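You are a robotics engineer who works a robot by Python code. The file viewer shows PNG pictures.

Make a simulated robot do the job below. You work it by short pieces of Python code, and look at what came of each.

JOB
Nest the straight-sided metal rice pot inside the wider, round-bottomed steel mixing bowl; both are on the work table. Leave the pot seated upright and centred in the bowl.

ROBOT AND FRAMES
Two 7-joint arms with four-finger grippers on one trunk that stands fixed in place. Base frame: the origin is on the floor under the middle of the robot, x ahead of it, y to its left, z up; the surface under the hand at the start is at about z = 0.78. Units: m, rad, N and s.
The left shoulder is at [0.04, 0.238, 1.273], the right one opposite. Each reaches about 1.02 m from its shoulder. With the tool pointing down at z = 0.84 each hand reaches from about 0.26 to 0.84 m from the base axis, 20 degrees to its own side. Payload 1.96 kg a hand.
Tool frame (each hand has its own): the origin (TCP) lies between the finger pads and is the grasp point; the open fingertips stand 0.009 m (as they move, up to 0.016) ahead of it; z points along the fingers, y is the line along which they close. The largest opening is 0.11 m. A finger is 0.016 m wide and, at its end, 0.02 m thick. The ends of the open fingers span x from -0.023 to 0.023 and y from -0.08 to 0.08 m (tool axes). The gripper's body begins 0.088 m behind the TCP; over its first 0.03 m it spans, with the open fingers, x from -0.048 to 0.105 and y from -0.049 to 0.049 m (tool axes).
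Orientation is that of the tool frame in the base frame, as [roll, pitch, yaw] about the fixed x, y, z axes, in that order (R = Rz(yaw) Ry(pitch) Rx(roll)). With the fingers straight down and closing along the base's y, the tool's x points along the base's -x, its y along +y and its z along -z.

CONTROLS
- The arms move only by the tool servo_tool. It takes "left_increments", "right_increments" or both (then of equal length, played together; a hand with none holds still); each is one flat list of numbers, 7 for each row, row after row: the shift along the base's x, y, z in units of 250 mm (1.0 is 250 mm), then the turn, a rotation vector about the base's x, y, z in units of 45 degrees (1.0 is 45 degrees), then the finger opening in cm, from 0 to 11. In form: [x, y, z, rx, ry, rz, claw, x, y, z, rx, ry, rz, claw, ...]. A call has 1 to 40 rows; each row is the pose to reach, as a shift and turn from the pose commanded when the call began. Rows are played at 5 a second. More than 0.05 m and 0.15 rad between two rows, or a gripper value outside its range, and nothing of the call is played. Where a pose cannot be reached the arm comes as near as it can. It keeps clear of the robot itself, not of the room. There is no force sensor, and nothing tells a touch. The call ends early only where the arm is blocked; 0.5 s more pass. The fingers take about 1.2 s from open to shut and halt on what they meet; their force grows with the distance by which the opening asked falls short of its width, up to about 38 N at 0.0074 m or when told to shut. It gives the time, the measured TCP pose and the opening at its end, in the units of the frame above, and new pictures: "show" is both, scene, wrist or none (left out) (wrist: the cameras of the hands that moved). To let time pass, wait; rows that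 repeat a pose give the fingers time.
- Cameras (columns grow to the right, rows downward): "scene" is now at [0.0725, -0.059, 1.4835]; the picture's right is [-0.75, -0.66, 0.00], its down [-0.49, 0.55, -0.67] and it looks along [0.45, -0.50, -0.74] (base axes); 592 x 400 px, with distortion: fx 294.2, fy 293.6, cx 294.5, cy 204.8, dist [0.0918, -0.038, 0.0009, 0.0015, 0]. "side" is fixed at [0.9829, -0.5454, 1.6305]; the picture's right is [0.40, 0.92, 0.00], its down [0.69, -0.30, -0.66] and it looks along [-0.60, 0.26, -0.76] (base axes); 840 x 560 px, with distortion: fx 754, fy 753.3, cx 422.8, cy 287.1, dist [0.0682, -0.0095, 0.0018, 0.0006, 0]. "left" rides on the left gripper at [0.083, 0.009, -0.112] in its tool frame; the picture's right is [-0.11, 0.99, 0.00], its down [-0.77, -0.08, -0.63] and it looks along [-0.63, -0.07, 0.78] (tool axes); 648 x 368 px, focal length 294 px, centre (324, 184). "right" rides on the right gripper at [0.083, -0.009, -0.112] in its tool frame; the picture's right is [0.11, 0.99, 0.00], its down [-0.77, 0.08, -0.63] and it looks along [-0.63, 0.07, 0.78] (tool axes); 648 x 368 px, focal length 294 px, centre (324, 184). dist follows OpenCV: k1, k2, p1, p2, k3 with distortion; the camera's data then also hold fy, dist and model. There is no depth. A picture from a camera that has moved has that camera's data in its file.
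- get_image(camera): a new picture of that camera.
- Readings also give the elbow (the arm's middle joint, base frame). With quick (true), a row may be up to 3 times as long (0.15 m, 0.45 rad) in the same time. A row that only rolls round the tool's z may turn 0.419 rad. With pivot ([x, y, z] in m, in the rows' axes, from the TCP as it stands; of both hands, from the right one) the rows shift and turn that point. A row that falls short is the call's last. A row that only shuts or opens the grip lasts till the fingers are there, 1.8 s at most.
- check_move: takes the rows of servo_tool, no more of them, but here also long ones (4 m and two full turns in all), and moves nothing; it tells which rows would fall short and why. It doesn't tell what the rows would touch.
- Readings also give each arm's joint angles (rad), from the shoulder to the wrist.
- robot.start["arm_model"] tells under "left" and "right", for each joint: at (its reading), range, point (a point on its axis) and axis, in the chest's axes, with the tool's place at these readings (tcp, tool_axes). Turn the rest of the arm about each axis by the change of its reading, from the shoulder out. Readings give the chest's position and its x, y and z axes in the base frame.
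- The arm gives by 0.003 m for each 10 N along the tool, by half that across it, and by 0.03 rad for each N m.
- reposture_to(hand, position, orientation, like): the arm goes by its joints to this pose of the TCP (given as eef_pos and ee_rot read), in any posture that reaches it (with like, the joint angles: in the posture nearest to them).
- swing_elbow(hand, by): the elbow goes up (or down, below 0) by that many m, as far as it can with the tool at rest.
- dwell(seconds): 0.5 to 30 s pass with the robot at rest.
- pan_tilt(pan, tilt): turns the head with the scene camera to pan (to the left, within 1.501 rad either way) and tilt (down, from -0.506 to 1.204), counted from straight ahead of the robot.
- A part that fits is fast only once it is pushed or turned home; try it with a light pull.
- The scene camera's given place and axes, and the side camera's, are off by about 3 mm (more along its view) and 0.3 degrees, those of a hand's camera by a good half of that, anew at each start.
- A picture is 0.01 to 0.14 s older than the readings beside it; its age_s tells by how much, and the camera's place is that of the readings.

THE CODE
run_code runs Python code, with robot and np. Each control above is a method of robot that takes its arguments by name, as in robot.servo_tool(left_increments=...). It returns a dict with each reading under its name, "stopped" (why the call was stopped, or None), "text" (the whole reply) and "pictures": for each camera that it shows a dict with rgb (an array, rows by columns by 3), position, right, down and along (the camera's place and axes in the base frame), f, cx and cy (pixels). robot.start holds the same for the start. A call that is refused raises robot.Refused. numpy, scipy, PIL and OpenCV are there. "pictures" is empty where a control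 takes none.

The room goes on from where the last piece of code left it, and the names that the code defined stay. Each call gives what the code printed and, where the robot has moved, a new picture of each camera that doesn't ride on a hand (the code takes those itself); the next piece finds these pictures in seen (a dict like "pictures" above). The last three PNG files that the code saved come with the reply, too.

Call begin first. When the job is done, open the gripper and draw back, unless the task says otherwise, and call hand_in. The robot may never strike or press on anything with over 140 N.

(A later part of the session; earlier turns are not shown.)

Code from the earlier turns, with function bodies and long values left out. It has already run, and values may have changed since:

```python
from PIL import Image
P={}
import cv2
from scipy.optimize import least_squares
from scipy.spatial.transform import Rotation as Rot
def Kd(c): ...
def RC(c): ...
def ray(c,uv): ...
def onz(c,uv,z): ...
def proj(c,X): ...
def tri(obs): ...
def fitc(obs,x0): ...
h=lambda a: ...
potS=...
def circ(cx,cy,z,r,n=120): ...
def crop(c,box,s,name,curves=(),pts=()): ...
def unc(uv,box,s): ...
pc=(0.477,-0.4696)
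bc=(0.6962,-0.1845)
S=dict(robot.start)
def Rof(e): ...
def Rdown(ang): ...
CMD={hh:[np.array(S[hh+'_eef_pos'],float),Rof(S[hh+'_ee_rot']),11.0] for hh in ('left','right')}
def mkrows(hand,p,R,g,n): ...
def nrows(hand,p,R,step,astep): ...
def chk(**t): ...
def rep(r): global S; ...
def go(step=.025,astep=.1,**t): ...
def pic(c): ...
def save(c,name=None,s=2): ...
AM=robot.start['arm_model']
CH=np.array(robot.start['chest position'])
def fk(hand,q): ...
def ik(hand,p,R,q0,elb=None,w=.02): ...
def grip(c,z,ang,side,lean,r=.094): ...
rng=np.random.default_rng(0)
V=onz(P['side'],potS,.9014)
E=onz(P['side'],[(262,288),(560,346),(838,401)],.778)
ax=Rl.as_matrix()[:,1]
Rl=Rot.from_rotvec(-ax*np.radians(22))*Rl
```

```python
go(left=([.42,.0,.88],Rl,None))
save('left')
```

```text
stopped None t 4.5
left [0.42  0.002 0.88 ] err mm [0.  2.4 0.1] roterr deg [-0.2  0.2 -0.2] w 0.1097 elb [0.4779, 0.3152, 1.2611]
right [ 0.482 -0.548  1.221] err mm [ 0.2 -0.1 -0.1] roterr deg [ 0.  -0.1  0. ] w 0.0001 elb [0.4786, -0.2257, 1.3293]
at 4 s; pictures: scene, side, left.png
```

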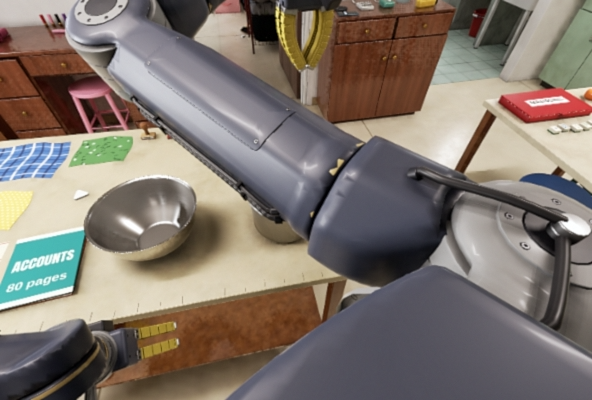

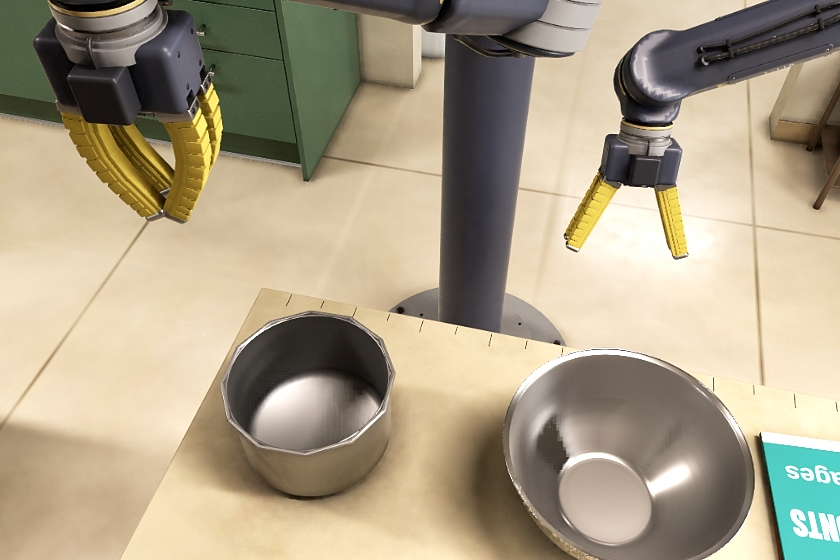

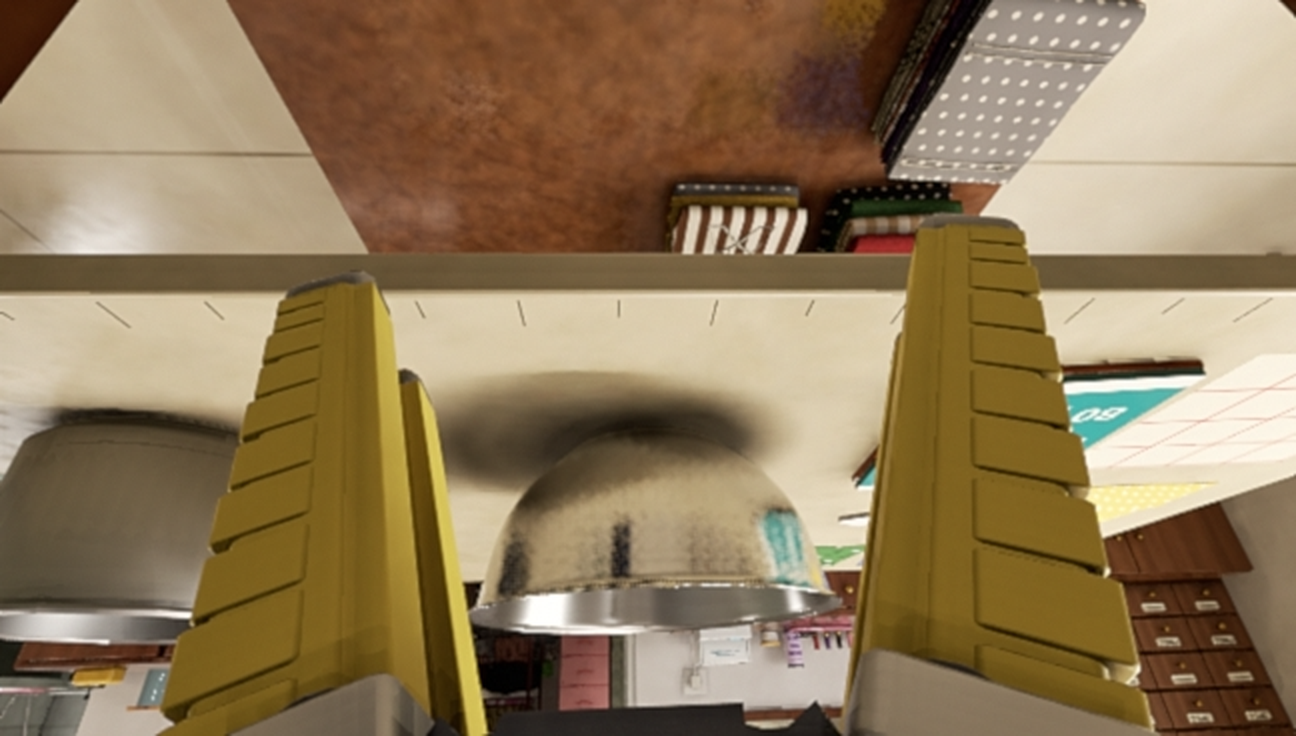

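```python
P['leftlow']=P['left']
crop(P['left'],(220,190,440,330),6,'a.png',[circ(*bc,.903,.13),circ(*bc,.778,.055),circ(*bc,.82,.095)])
crop(P['left'],(0,190,160,330),6,'b.png',[circ(*pc,.9014,.1),circ(*pc,.778,.08),circ(*pc,.79,.094)])
```

```text
at 4 s; pictures: a.png, b.png
```

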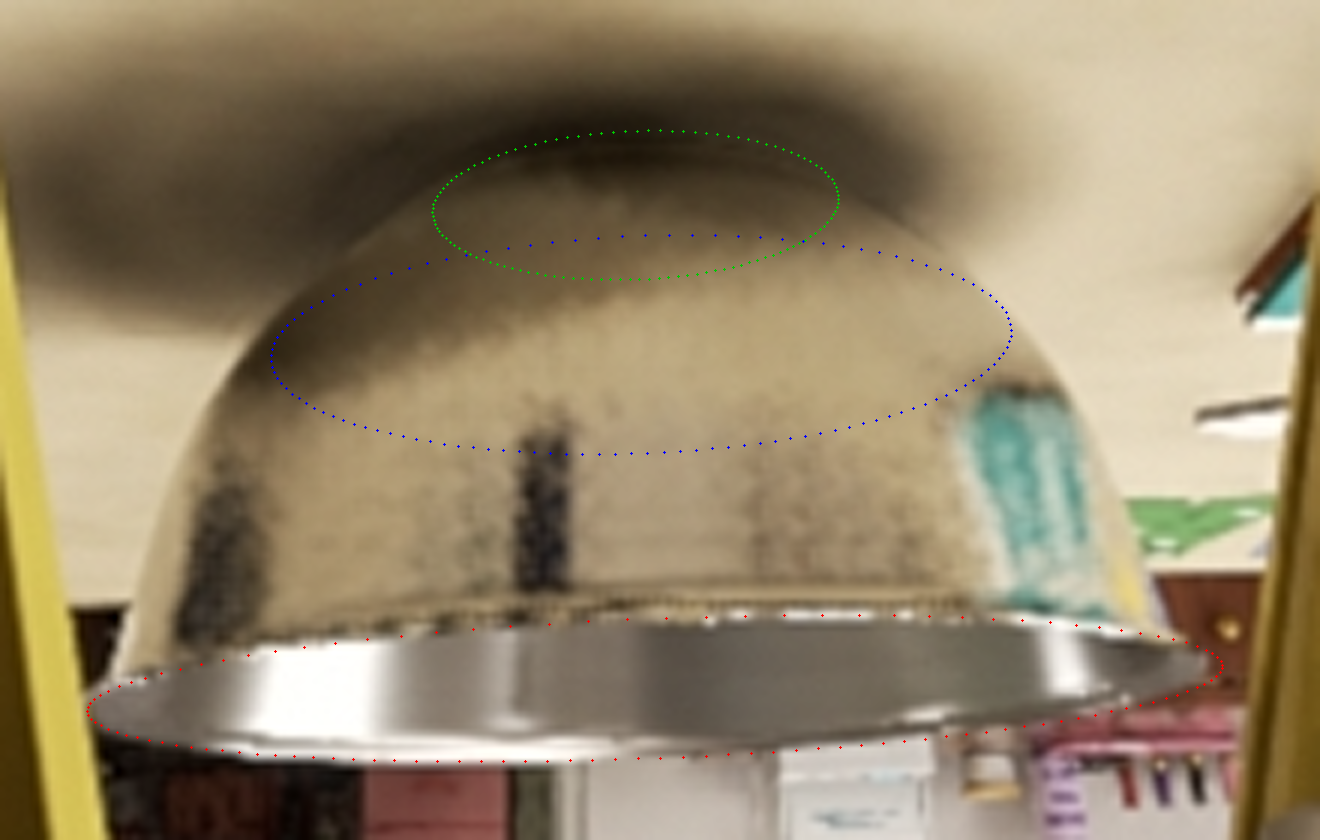

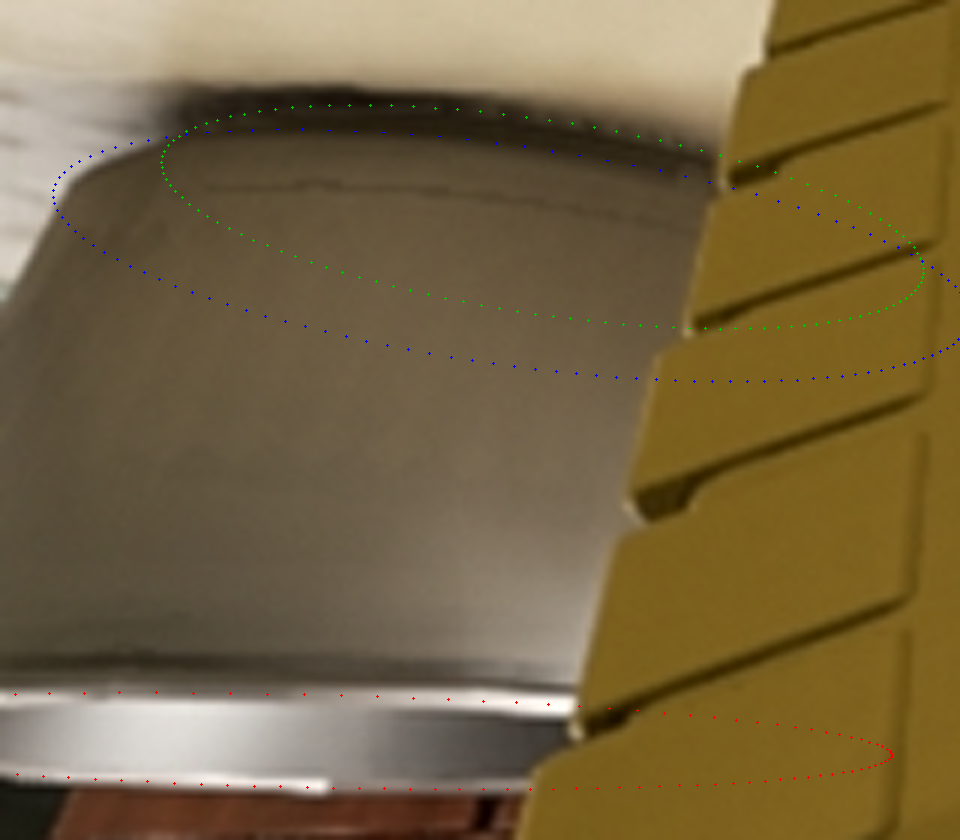

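```python
def grip(c,z,ang,side,lean,pitch=0,r=.094):
    u0=np.array([np.cos(np.radians(ang)),np.sin(np.radians(ang)),0]);u=u0*side
    ax=np.cross([0,0,1.],u)
    return np.r_[c[0],c[1],z]+r*u,Rot.from_rotvec(ax*np.radians(lean))*Rot.from_rotvec(-u0*np.radians(pitch))*Rdown(ang)
qL=np.array(S['left_joint angles']);print(qL)
for c in (pc,(.48,-.42),(.48,-.37)):
  for ang in (85.5,115.5,145.5):
    for z in (.885,1.02):
      out=[]
      for pitch in (0,15,-15):
        best=None
        for lean in range(0,46,5):
            p,R=grip(c,z,ang,1,lean,pitch)
            q,e,pts=ik('left',p,R,np.array([1.3,-.2,-1.4,1.0,-1.9,1.5,-2.3]))
            if e<.005: best=(pitch,lean,q);break
        out.append(best)
      print(c,ang,z,[o[:2] if o else None for o in out],out[0][2] if out[0] else None)
```

```text
[ 1.583  0.236 -2.189  2.26  -2.789  1.356 -1.726]
(0.477, -0.4696) 85.5 0.885 [(0, 25), (15, 25), (-15, 35)] [ 1.214 -0.351 -1.608  1.071 -2.154  1.25  -2.154]
(0.477, -0.4696) 85.5 1.02 [(0, 25), (15, 25), (-15, 30)] [ 1.504 -0.335 -1.619  1.194 -1.921  1.284 -2.062]
(0.477, -0.4696) 115.5 0.885 [(0, 30), None, (-15, 25)] [ 1.154 -0.335 -1.663  1.367 -2.654  1.317 -1.261]
(0.477, -0.4696) 115.5 1.02 [(0, 30), None, (-15, 25)] [ 1.559 -0.35  -1.71   1.481 -2.295  1.239 -1.081]
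(0.477, -0.4696) 145.5 0.885 [None, None, None] None
(0.477, -0.4696) 145.5 1.02 [None, None, None] None
(0.48, -0.42) 85.5 0.885 [(0, 15), (15, 10), (-15, 20)] [ 1.226 -0.314 -1.586  1.141 -2.294  1.499 -2.198]
(0.48, -0.42) 85.5 1.02 [(0, 15), (15, 10), (-15, 20)] [ 1.525 -0.302 -1.606  1.245 -2.02   1.516 -2.119]
(0.48, -0.42) 115.5 0.885 [(0, 15), (15, 30), (-15, 10)] [ 1.345 -0.351 -1.796  1.327 -2.293  1.379 -1.322]
(0.48, -0.42) 115.5 1.02 [(0, 15), (15, 25), (-15, 10)] [ 1.596 -0.34  -1.687  1.422 -2.117  1.474 -1.328]
(0.48, -0.42) 145.5 0.885 [None, None, (-15, 15)] None
(0.48, -0.42) 145.5 1.02 [None, None, (-15, 15)] None
(0.48, -0.37) 85.5 0.885 [(0, 0), (15, 0), (-15, 5)] [ 1.388 -0.351 -1.803  1.132 -2.137  1.608 -2.186]
(0.48, -0.37) 85.5 1.02 [(0, 0), (15, 0), (-15, 5)] [ 1.693 -0.342 -1.804  1.229 -1.848  1.617 -2.168]
(0.48, -0.37) 115.5 0.885 [(0, 0), (15, 10), (-15, 0)] [ 1.323 -0.351 -1.735  1.253 -2.292  1.713 -1.582]
(0.48, -0.37) 115.5 1.02 [(0, 0), (15, 15), (-15, 0)] [ 1.524 -0.339 -1.589  1.343 -2.22   1.893 -1.621]
(0.48, -0.37) 145.5 0.885 [(0, 20), None, (-15, 0)] [ 1.302 -0.351 -1.809  1.529 -2.646  1.609 -0.658]
(0.48, -0.37) 145.5 1.02 [(0, 25), None, (-15, 0)] [ 1.522 -0.339 -1.658  1.685 -2.597  1.746 -0.642]
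at 4 s; pictures: none, as the robot has not moved
```

```python
ANG=85.5
p,R=grip(pc,1.15,ANG,-1,8)
q,e,pts=ik('right',p,R,np.array([0.821,1.346,-0.736,1.756,2.209,-2.048,1.032]),np.array([.15,-.7,1.3]),w=.05)
print(q,e,pts[3])
try:
    r=robot.reposture_to(hand='right',position=[float(x) for x in p],orientation=[float(x) for x in R.as_euler('xyz')],like=[float(x) for x in q])
    CMD['right']=[p,R,0.0];rep(r);print(r['right_joint angles'])
    save('right')
except robot.Refused as ex: print('refused',ex)
```

```text
[ 1.811  1.41  -1.577  1.726  2.527 -2.158  1.179] 1.3192352760345416e-06 [ 0.14  -0.67   1.297]
refused it found no way there; nothing moved
at 4 s; pictures: scene, side
```

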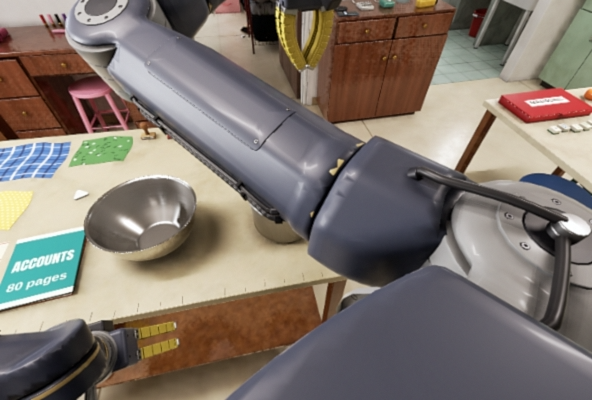

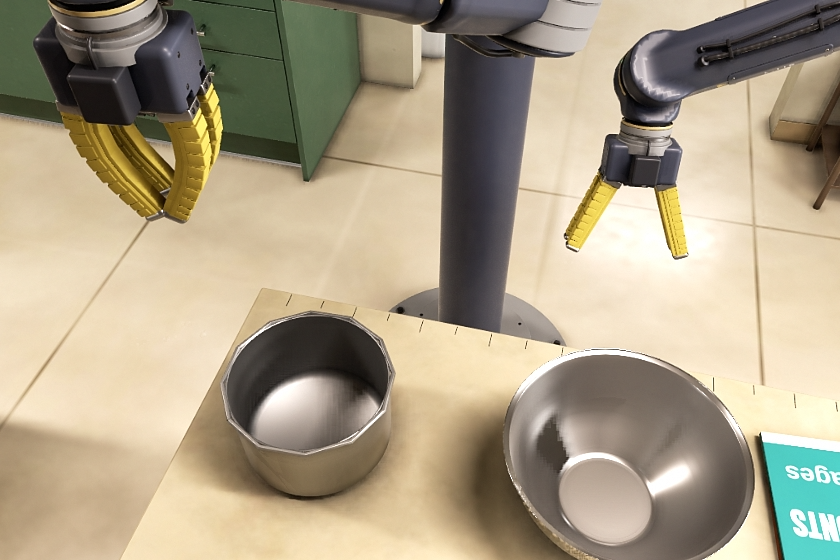

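```python
qR=np.array(S['right_joint angles'])
def pathinfo(hand,qa,qb,show=False):
    pa=fk(hand,qa)[0];pb=fk(hand,qb)[0];dev=0;zmin=9
    for t in np.linspace(0,1,21):
        pp,RR,pts=fk(hand,qa+(qb-qa)*t)
        d=pb-pa;s=np.clip((pp-pa)@d/max(d@d,1e-9),0,1)
        dev=max(dev,np.linalg.norm(pp-pa-s*d));zmin=min(zmin,pp[2])
        if show and round(t*20)%2==0: print(round(t,2),pp,'elb',pts[3],'wr',pts[5],'z',RR.as_matrix()[:,2])
    return round(dev,3),round(min(pa[2],pb[2])-zmin,3)
print(pathinfo('right',qR,q,True))
q2,e,pts=ik('right',p,R,np.array([0.681,1.292,-0.908,1.662,-2.211,1.629,2.9]),np.array([.15,-.7,1.3]),w=.05);print(q2,e)
print(pathinfo('right',qR,q2,True))
```

```text
0.0 [ 0.481 -0.549  1.22 ] elb [ 0.479 -0.225  1.328] wr [ 0.481 -0.548  1.448] z [ 0.002 -0.001 -1.   ]
0.1 [ 0.382 -0.673  1.344] elb [ 0.475 -0.287  1.342] wr [ 0.418 -0.564  1.541] z [-0.158 -0.48  -0.863]
0.2 [ 0.276 -0.734  1.516] elb [ 0.462 -0.347  1.354] wr [ 0.366 -0.55   1.616] z [-0.394 -0.808 -0.439]
0.3 [ 0.201 -0.696  1.707] elb [ 0.442 -0.403  1.361] wr [ 0.335 -0.516  1.669] z [-0.588 -0.792  0.163]
0.4 [ 0.199 -0.57   1.86 ] elb [ 0.415 -0.455  1.365] wr [ 0.329 -0.476  1.699] z [-0.57  -0.416  0.709]
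0.5 [ 0.287 -0.412  1.921] elb [ 0.383 -0.503  1.365] wr [ 0.347 -0.442  1.703] z [-0.262  0.131  0.956]
0.6 [ 0.434 -0.297  1.861] elb [ 0.345 -0.548  1.36 ] wr [ 0.384 -0.428  1.681] z [0.223 0.572 0.79 ]
0.7 [ 0.57  -0.273  1.7  ] elb [ 0.302 -0.587  1.351] wr [ 0.426 -0.437  1.636] z [0.63  0.723 0.285]
0.8 [ 0.629 -0.337  1.491] elb [ 0.253 -0.622  1.337] wr [ 0.463 -0.473  1.567] z [ 0.73   0.598 -0.332]
0.9 [ 0.587 -0.449  1.295] elb [ 0.199 -0.65   1.319] wr [ 0.48  -0.529  1.479] z [ 0.473  0.353 -0.807]
1.0 [ 0.47  -0.563  1.15 ] elb [ 0.14  -0.67   1.297] wr [ 0.467 -0.595  1.376] z [ 0.011  0.139 -0.99 ]
(np.float64(0.739), np.float64(0.0))
[ 1.811  1.41  -1.577  1.725 -2.117  2.158  2.818] 1.2750821514294913e-06
0.0 [ 0.481 -0.549  1.22 ] elb [ 0.479 -0.225  1.328] wr [ 0.481 -0.548  1.448] z [ 0.002 -0.001 -1.   ]
0.1 [ 0.361 -0.606  1.325] elb [ 0.475 -0.287  1.342] wr [ 0.418 -0.564  1.541] z [-0.253 -0.186 -0.949]
0.2 [ 0.247 -0.596  1.428] elb [ 0.462 -0.347  1.354] wr [ 0.366 -0.55   1.616] z [-0.526 -0.204 -0.826]
0.3 [ 0.168 -0.528  1.514] elb [ 0.442 -0.403  1.361] wr [ 0.335 -0.516  1.669] z [-0.731 -0.053 -0.681]
0.4 [ 0.147 -0.428  1.57 ] elb [ 0.415 -0.455  1.365] wr [ 0.329 -0.476  1.699] z [-0.797  0.211 -0.566]
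0.5 [ 0.187 -0.331  1.585] elb [ 0.383 -0.503  1.365] wr [ 0.347 -0.442  1.703] z [-0.703  0.488 -0.517]
0.6 [ 0.273 -0.272  1.556] elb [ 0.345 -0.548  1.36 ] wr [ 0.384 -0.428  1.681] z [-0.485  0.682 -0.548]
0.7 [ 0.376 -0.272  1.488] elb [ 0.302 -0.587  1.351] wr [ 0.427 -0.437  1.636] z [-0.223  0.728 -0.649]
0.8 [ 0.459 -0.332  1.388] elb [ 0.253 -0.622  1.337] wr [ 0.463 -0.473  1.567] z [-0.014  0.618 -0.786]
0.9 [ 0.496 -0.438  1.271] elb [ 0.199 -0.65   1.319] wr [ 0.48  -0.529  1.479] z [ 0.071  0.398 -0.914]
1.0 [ 0.47  -0.563  1.15 ] elb [ 0.14  -0.67   1.297] wr [ 0.467 -0.595  1.376] z [ 0.011  0.139 -0.99 ]
(np.float64(0.516), np.float64(0.0))
at 4 s; pictures: none, as the robot has not moved
```

```python
qF=q.copy();WA=fk('right',qR)[2][5];WB=fk('right',qF)[2][5]
way=[qR]
for t in (1/3,2/3):
    qq=qR+(qF-qR)*t;W=WA+(WB-WA)*t+[0,0,.03]
    def res(x):
        z=qq.copy();z[[0,1,3]]=x;return fk('right',z)[2][5]-W
    s=least_squares(res,qq[[0,1,3]]);qq[[0,1,3]]=s.x;way.append(qq)
way.append(qF)
for a,b in zip(way,way[1:]):
    print(b,pathinfo('right',a,b))
    for t in (.25,.5,.75,1):
        pp,RR,pts=fk('right',a+(b-a)*t);print('   ',pp,'elb',pts[3],'wr',pts[5])
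```

```text
[1.09  0.577 0.286 1.697 1.146 0.923 1.078] (np.float64(0.178), np.float64(0.0))
    [ 0.387 -0.672  1.264] elb [ 0.479 -0.296  1.271] wr [ 0.451 -0.582  1.463]
    [ 0.316 -0.749  1.37 ] elb [ 0.461 -0.365  1.216] wr [ 0.44  -0.59   1.477]
    [ 0.31  -0.759  1.508] elb [ 0.426 -0.429  1.168] wr [ 0.45  -0.581  1.477]
    [ 0.392 -0.702  1.615] elb [ 0.378 -0.488  1.132] wr [ 0.476 -0.564  1.454]
[ 1.202  1.262 -0.645  1.702  1.837 -0.618  1.129] (np.float64(0.185), np.float64(0.0))
    [ 0.468 -0.604  1.701] elb [ 0.344 -0.541  1.161] wr [ 0.476 -0.547  1.48 ]
    [ 0.563 -0.51   1.692] elb [ 0.301 -0.587  1.19 ] wr [ 0.479 -0.541  1.482]
    [ 0.645 -0.463  1.595] elb [ 0.25  -0.625  1.218] wr [ 0.48  -0.551  1.464]
    [ 0.676 -0.48   1.442] elb [ 0.192 -0.654  1.243] wr [ 0.472 -0.579  1.43 ]
[ 1.811  1.41  -1.577  1.726  2.527 -2.158  1.179] (np.float64(0.07), np.float64(0.0))
    [ 0.661 -0.467  1.343] elb [ 0.183 -0.658  1.263] wr [ 0.477 -0.573  1.424]
    [ 0.613 -0.481  1.256] elb [ 0.171 -0.662  1.279] wr [ 0.477 -0.574  1.413]
    [ 0.544 -0.515  1.191] elb [ 0.156 -0.666  1.291] wr [ 0.474 -0.582  1.397]
    [ 0.47  -0.563  1.15 ] elb [ 0.14  -0.67   1.297] wr [ 0.467 -0.595  1.376]
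at 4 s; pictures: none, as the robot has not moved
```

```python
def repo(hand,qq,p=None,R=None):
    if p is None: p,R,_=fk(hand,qq)
    r=robot.reposture_to(hand=hand,position=[float(x) for x in p],orientation=[float(x) for x in R.as_euler('xyz')],like=[float(x) for x in qq])
    CMD[hand]=[np.array(p),R,CMD[hand][2]];rep(r);print(r[hand+'_joint angles'])
try:
    repo('right',way[1]);repo('right',way[2]);repo('right',way[3],p,R)
    save('right')
except robot.Refused as ex: print('refused',ex)
```

```text
stopped None t 9.9
left [0.42  0.003 0.88 ] err mm [-0.4  2.5  0.3] roterr deg [-0.1  0.3 -0.2] w 0.1097 elb [0.4779, 0.3152, 1.2611]
right [ 0.393 -0.701  1.615] err mm [0.  0.7 0.7] roterr deg [-0.3  0.1  0.2] w 0.0001 elb [0.4772, -0.2397, 1.3429]
[1.707, -0.075, 1.248, 1.702, 2.119, -0.696, 0.326]
refused it found no way there; nothing moved
at 10 s; pictures: scene, side
```

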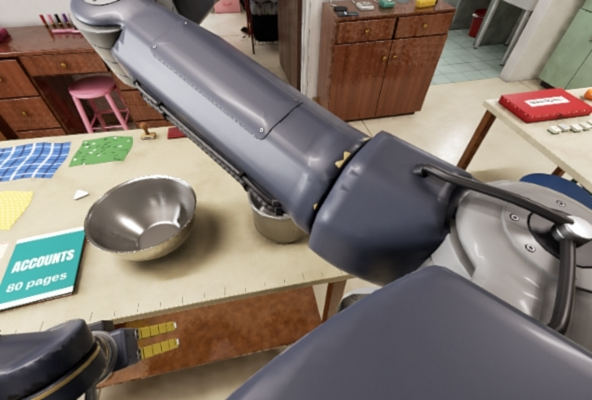

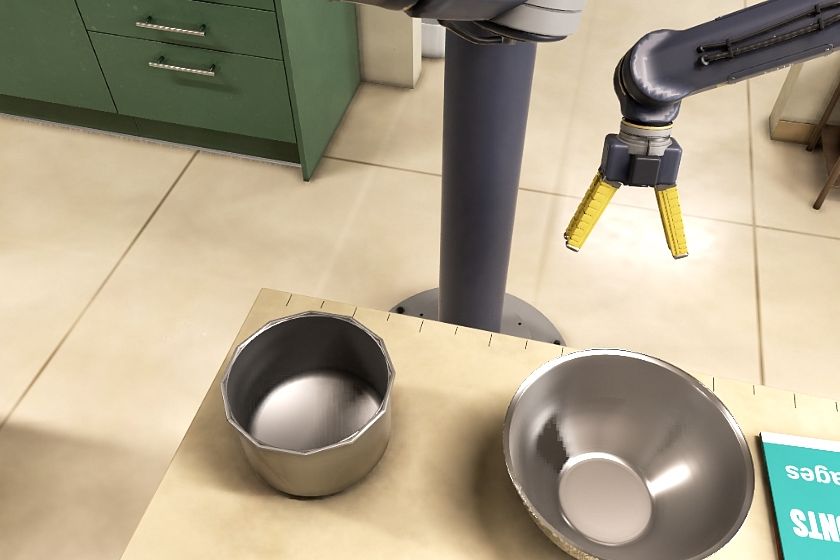

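```python
r=robot.swing_elbow(hand='right',by=-0.25);rep(r);print(r['right_joint angles'],r['text'])
qn=np.array(r['right_joint angles'])
print(pathinfo('right',qn,way[2]),pathinfo('right',qn,way[3]))
```

```text
stopped None t 11.3
left [0.42  0.002 0.88 ] err mm [-0.3  2.3  0.3] roterr deg [-0.1  0.3 -0.2] w 0.1097 elb [0.4779, 0.3152, 1.2611]
right [ 0.392 -0.703  1.615] err mm [-0.6 -1.2  0.5] roterr deg [-0.1  0.1  0.3] w 0.0001 elb [0.4804, -0.2914, 1.24]
[1.45, 0.065, 0.911, 1.702, 2.803, -0.368, -0.332] clock: 11.3
left_eef_pos: [0.4197, 0.0023, 0.8803]
left_ee_rot: [-3.137, 0.381, 2.634]
left_width: 0.1097
left_joint angles: [1.583, 0.236, -2.189, 2.262, -2.789, 1.358, -1.726]
left_elbow: [0.4779, 0.3152, 1.2611]
right_eef_pos: [0.3919, -0.7033, 1.6153]
right_ee_rot: [-0.678, -0.433, 2.123]
right_width: 0.0001
right_joint angles: [1.45, 0.065, 0.911, 1.702, 2.803, -0.368, -0.332]
right_elbow: [0.4804, -0.2914, 1.24]
right hand out of reach, approached as far as the arm can: row 1
chest position: [-0.0009, -0.0003, 1.2731]
chest axes: [[1.0, 0.0, 0.0], [0.0, 1.0, 0.0001], [0.0, -0.0001, 1.0]]
head pan, tilt: [-0.845, 0.833]
(np.float64(0.28), np.float64(0.0)) (np.float64(0.495), np.float64(0.0))
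at 11 s; pictures: scene, side
```

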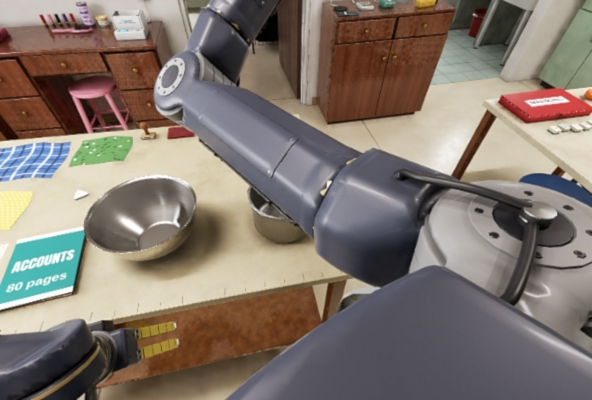

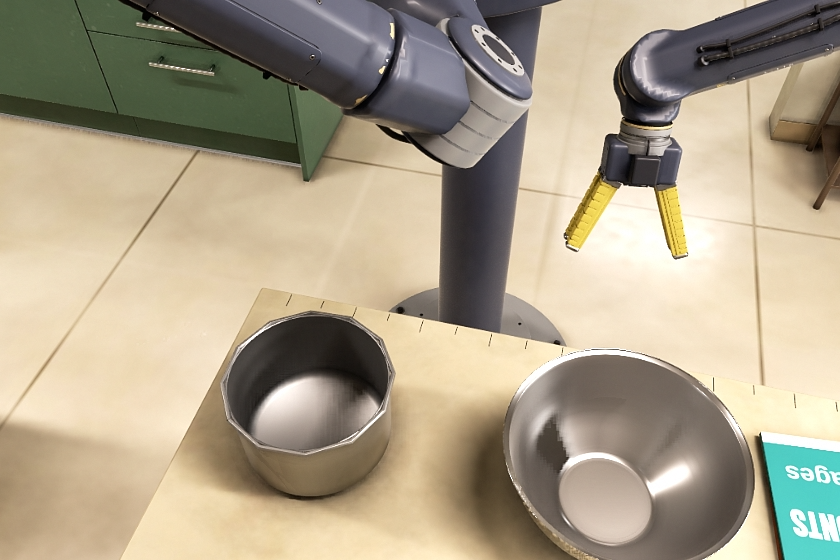

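```python
SH=np.array([.04,-.238,1.273]);W=np.array([.47,-.57,1.40]);dW=(W-SH)/np.linalg.norm(W-SH)
def aligned(q3,q0,q7):
    def mk(x): return np.array([x[0],x[1],q3,x[2],x[3],x[4],q7])
    def res(x):
        pp,RR,pts=fk('right',mk(x));return np.r_[(pts[5]-W)*5,RR.as_matrix()[:,2]-dW]
    s=least_squares(res,q0[[0,1,3,4,5]]);return mk(s.x),np.linalg.norm(s.fun)
cur=qn.copy();cur[4]=2.0;cur[5]=-1;prev=qn;al=[]
for q3,q7 in ((.8,0),(.2,.3),(-.4,.6),(-1.0,.9),(-1.4,1.1)):
    cur,e=aligned(q3,cur,q7);al.append(cur);print(cur,round(e,4),pathinfo('right',prev,cur),fk('right',cur)[0],fk('right',cur)[2][3]);prev=cur
print(pathinfo('right',prev,qF))
```

```text
[ 1.233  0.157  0.8    1.756  0.325 -1.19   0.   ] 0.0 (np.float64(0.134), np.float64(0.0)) [ 0.646 -0.706  1.452] [ 0.456 -0.331  1.151]
[ 0.892  0.734  0.2    1.755  0.325 -1.191  0.3  ] 0.0 (np.float64(0.035), np.float64(0.0)) [ 0.646 -0.706  1.452] [ 0.312 -0.54   1.095]
[ 0.974  1.202 -0.4    1.755  0.326 -1.193  0.6  ] 0.0 (np.float64(0.031), np.float64(0.0)) [ 0.646 -0.706  1.452] [ 0.198 -0.647  1.202]
[ 1.387  1.347 -1.     1.755  0.327 -1.193  0.9  ] 0.0 (np.float64(0.015), np.float64(0.0)) [ 0.646 -0.706  1.452] [ 0.165 -0.664  1.268]
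[ 1.714  1.374 -1.4    1.755  0.327 -1.193  1.1  ] 0.0 (np.float64(0.003), np.float64(0.0)) [ 0.646 -0.706  1.452] [ 0.155 -0.666  1.296]
(np.float64(0.096), np.float64(0.0))
at 11 s; pictures: none, as the robot has not moved
```

```python
try:
    for a in al[:1]+al[1::2]:
        repo('right',a)
except robot.Refused as ex: print('refused',ex)
```

```text
stopped None t 15.7
left [0.42  0.003 0.88 ] err mm [-0.3  2.5  0.2] roterr deg [-0.1  0.3 -0.2] w 0.1097 elb [0.4779, 0.3152, 1.2611]
right [ 0.644 -0.706  1.452] err mm [-1.3 -0.2  0.6] roterr deg [ 0.1 -0.1 -0.4] w 0.0001 elb [0.4208, -0.2396, 1.4991]
[2.131, -0.061, 1.899, 1.756, 0.332, -1.185, -1.44]
refused it found no way there; nothing moved
at 16 s; pictures: scene, side
```

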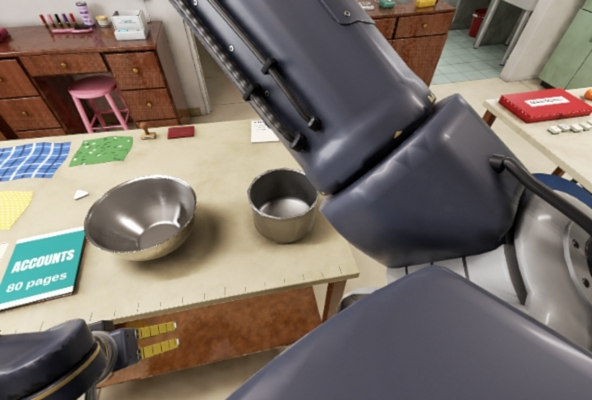

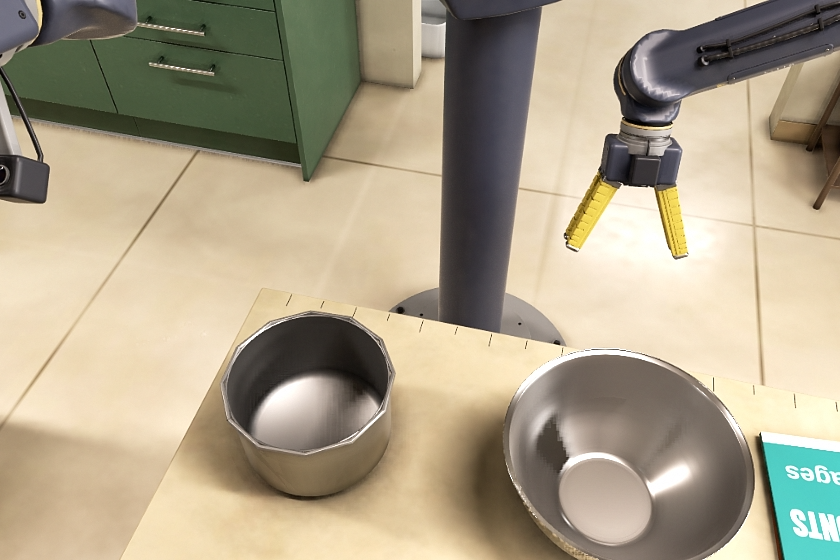

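```python
r=robot.swing_elbow(hand='right',by=-0.4);rep(r);print(r['right_joint angles'])
qn=np.array(r['right_joint angles'])
q3,e,pts=ik('right',CMD['right'][0],CMD['right'][1],al[4]+[0,0,0,0,0,0,1.3],np.array([.15,-.67,1.3]),w=.05)
print(q3,e,pathinfo('right',qn,q3),pathinfo('right',qn,al[4]),pathinfo('right',qn,qF))
```

```text
stopped None t 18.6
left [0.42  0.003 0.88 ] err mm [-0.3  2.7  0.2] roterr deg [-0.1  0.3 -0.2] w 0.1097 elb [0.4779, 0.3152, 1.2611]
right [ 0.646 -0.706  1.452] err mm [ 0.6 -0.7  0.1] roterr deg [ 0.1 -0.1 -0.3] w 0.0001 elb [0.4185, -0.3984, 1.1064]
[1.089, 0.325, 0.595, 1.756, 0.321, -1.189, 0.326]
[ 1.788  1.376 -1.488  1.755  0.327 -1.193  2.096] 1.5534226047335005e-06 (np.float64(0.288), np.float64(0.0)) (np.float64(0.271), np.float64(0.0)) (np.float64(0.298), np.float64(0.0))
at 19 s; pictures: scene, side
```

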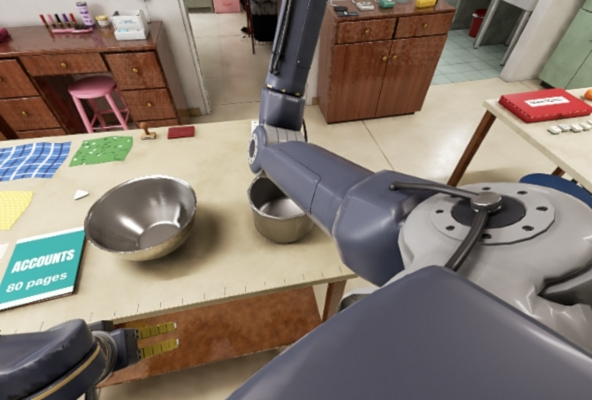

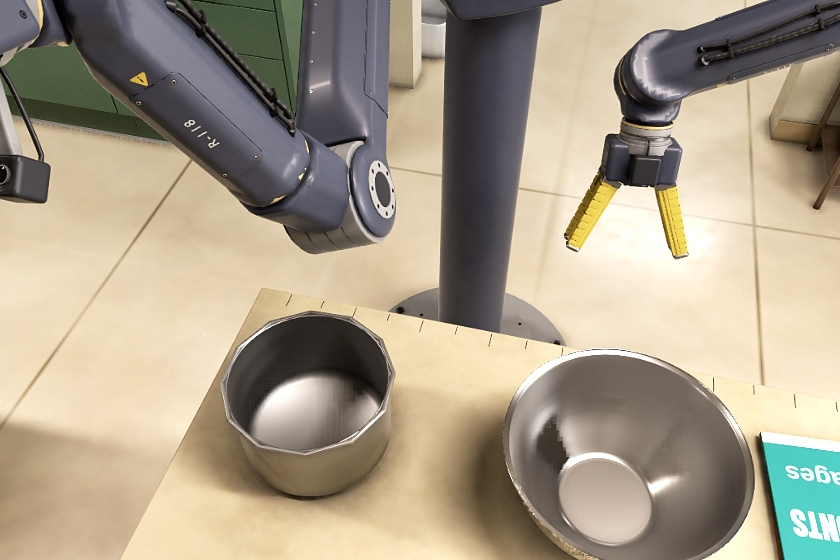

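```python
r=robot.swing_elbow(hand='right',by=-0.03);rep(r);print(r['right_joint angles'])
for nm,a in (('qF',qF),('al4',al[4]),('q3',q3),('al3',al[3]),('al2',al[2])):
    try:
        repo('right',a);print('ok',nm);break
    except robot.Refused as ex: print('refused',nm,ex)
```

```text
stopped None t 19.5
left [0.42  0.003 0.88 ] err mm [-0.3  2.7  0.3] roterr deg [-0.1  0.3 -0.2] w 0.1097 elb [0.4779, 0.3152, 1.2611]
right [ 0.646 -0.707  1.452] err mm [ 0.3 -1.   0.4] roterr deg [-0.  -0.1 -0.2] w 0.0001 elb [0.39, -0.4424, 1.0903]
[1.014, 0.44, 0.475, 1.756, 0.321, -1.187, 0.525]
stopped None t 23.9
left [0.42  0.003 0.88 ] err mm [-0.3  2.6  0.3] roterr deg [-0.1  0.3 -0.2] w 0.1097 elb [0.4779, 0.3152, 1.2611]
right [ 0.47  -0.564  1.149] err mm [ 0.7 -0.6 -0.7] roterr deg [-0.1 -0.2 -0.1] w 0.0001 elb [0.1404, -0.6703, 1.2909]
[1.723, 1.414, -1.473, 1.73, 2.527, -2.18, 1.197]
ok qF
at 24 s; pictures: scene, side
```

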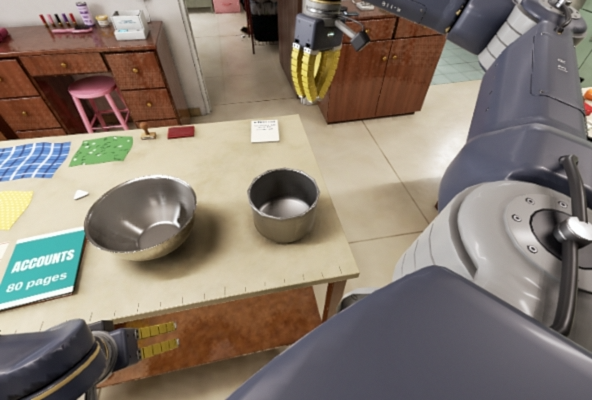

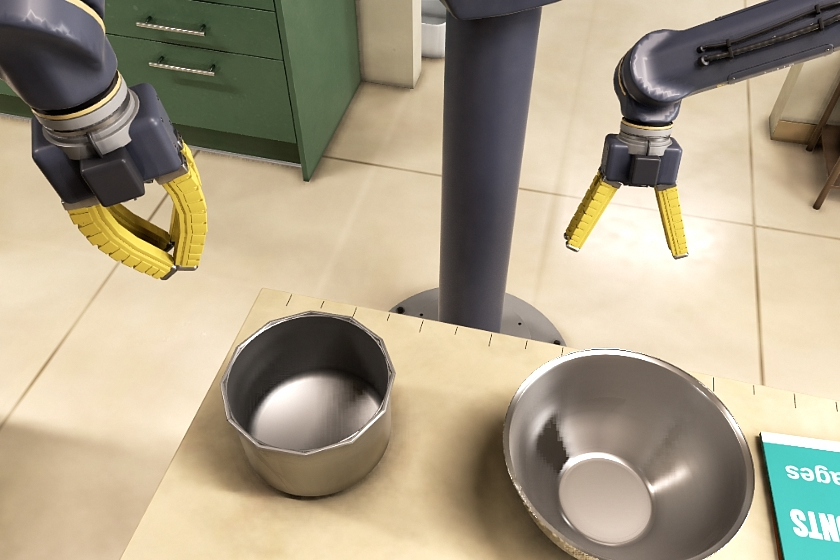

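```python
p,R=grip(pc,.945,ANG,-1,5)
go(right=(p,R,4.0))
def poly(c,z,r=.1,a0=10.5):
    a=np.radians(a0+30*np.arange(13));v=np.c_[c[0]+r*np.cos(a),c[1]+r*np.sin(a),np.full(13,z)]
    return np.vstack([v[i]+(v[i+1]-v[i])*t for i in range(12) for t in np.linspace(0,1,8,endpoint=False)])
crop(pic('right'),(0,0,648,368),2,'a.png',[poly(pc,.9014)],[grip(pc,.9014,ANG,-1,5)[0]])
```

```text
stopped None t 26.2
left [0.42  0.002 0.88 ] err mm [-0.4  2.4  0.3] roterr deg [-0.1  0.3 -0.2] w 0.1097 elb [0.4779, 0.3152, 1.2611]
right [ 0.469 -0.564  0.943] err mm [-0.9 -0.9 -1.7] roterr deg [-0.  -0.1  0.2] w 0.0406 elb [0.1431, -0.6703, 1.2516]
at 26 s; pictures: scene, side, a.png
```

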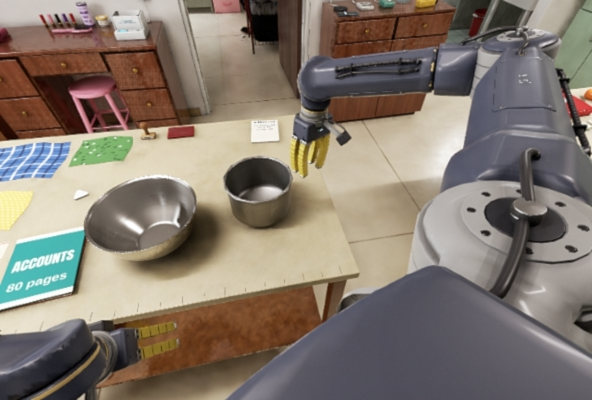

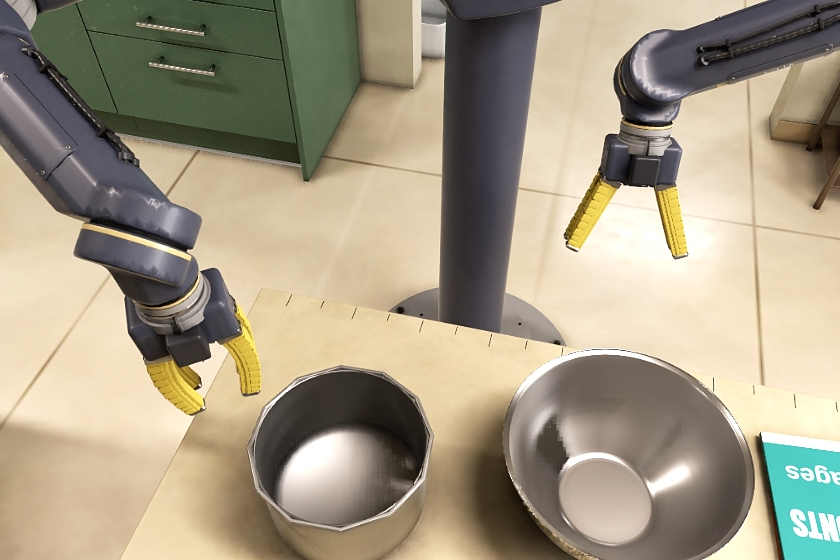

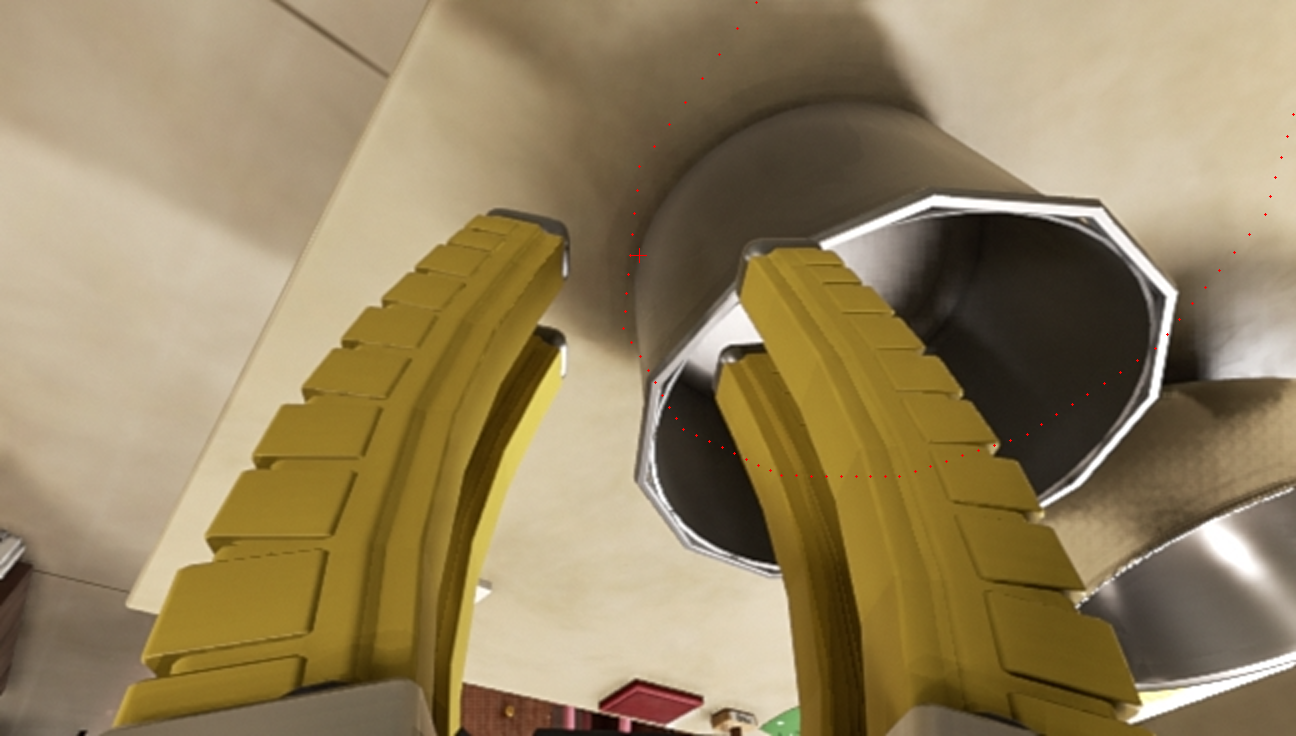

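```python
a0=pic('side')['rgb'].astype(int)
r=robot.dwell(seconds=2);rep(r)
a1=pic('side')['rgb'].astype(int)
d=cv2.GaussianBlur(np.abs(a1-a0).mean(2),(0,0),2);print('max diff',d.max())
crop(P['side'],(220,340,460,560),5,'a.png')
crop(pic('right'),(300,80,620,310),4,'b.png')
crop(P['side'],(480,330,780,560),4,'c.png',[circ(*bc,.903,.13)])
```

```text
stopped None t 28.4
left [0.42  0.002 0.88 ] err mm [-0.4  2.4  0.3] roterr deg [-0.1  0.3 -0.2] w 0.1097 elb [0.4779, 0.3152, 1.2611]
right [ 0.469 -0.564  0.944] err mm [-0.9 -1.  -1.3] roterr deg [-0.  -0.1  0.2] w 0.0406 elb [0.1431, -0.6703, 1.2516]
max diff 96.85077023338124
at 28 s; pictures: scene, side, a.png, b.png, c.png
```

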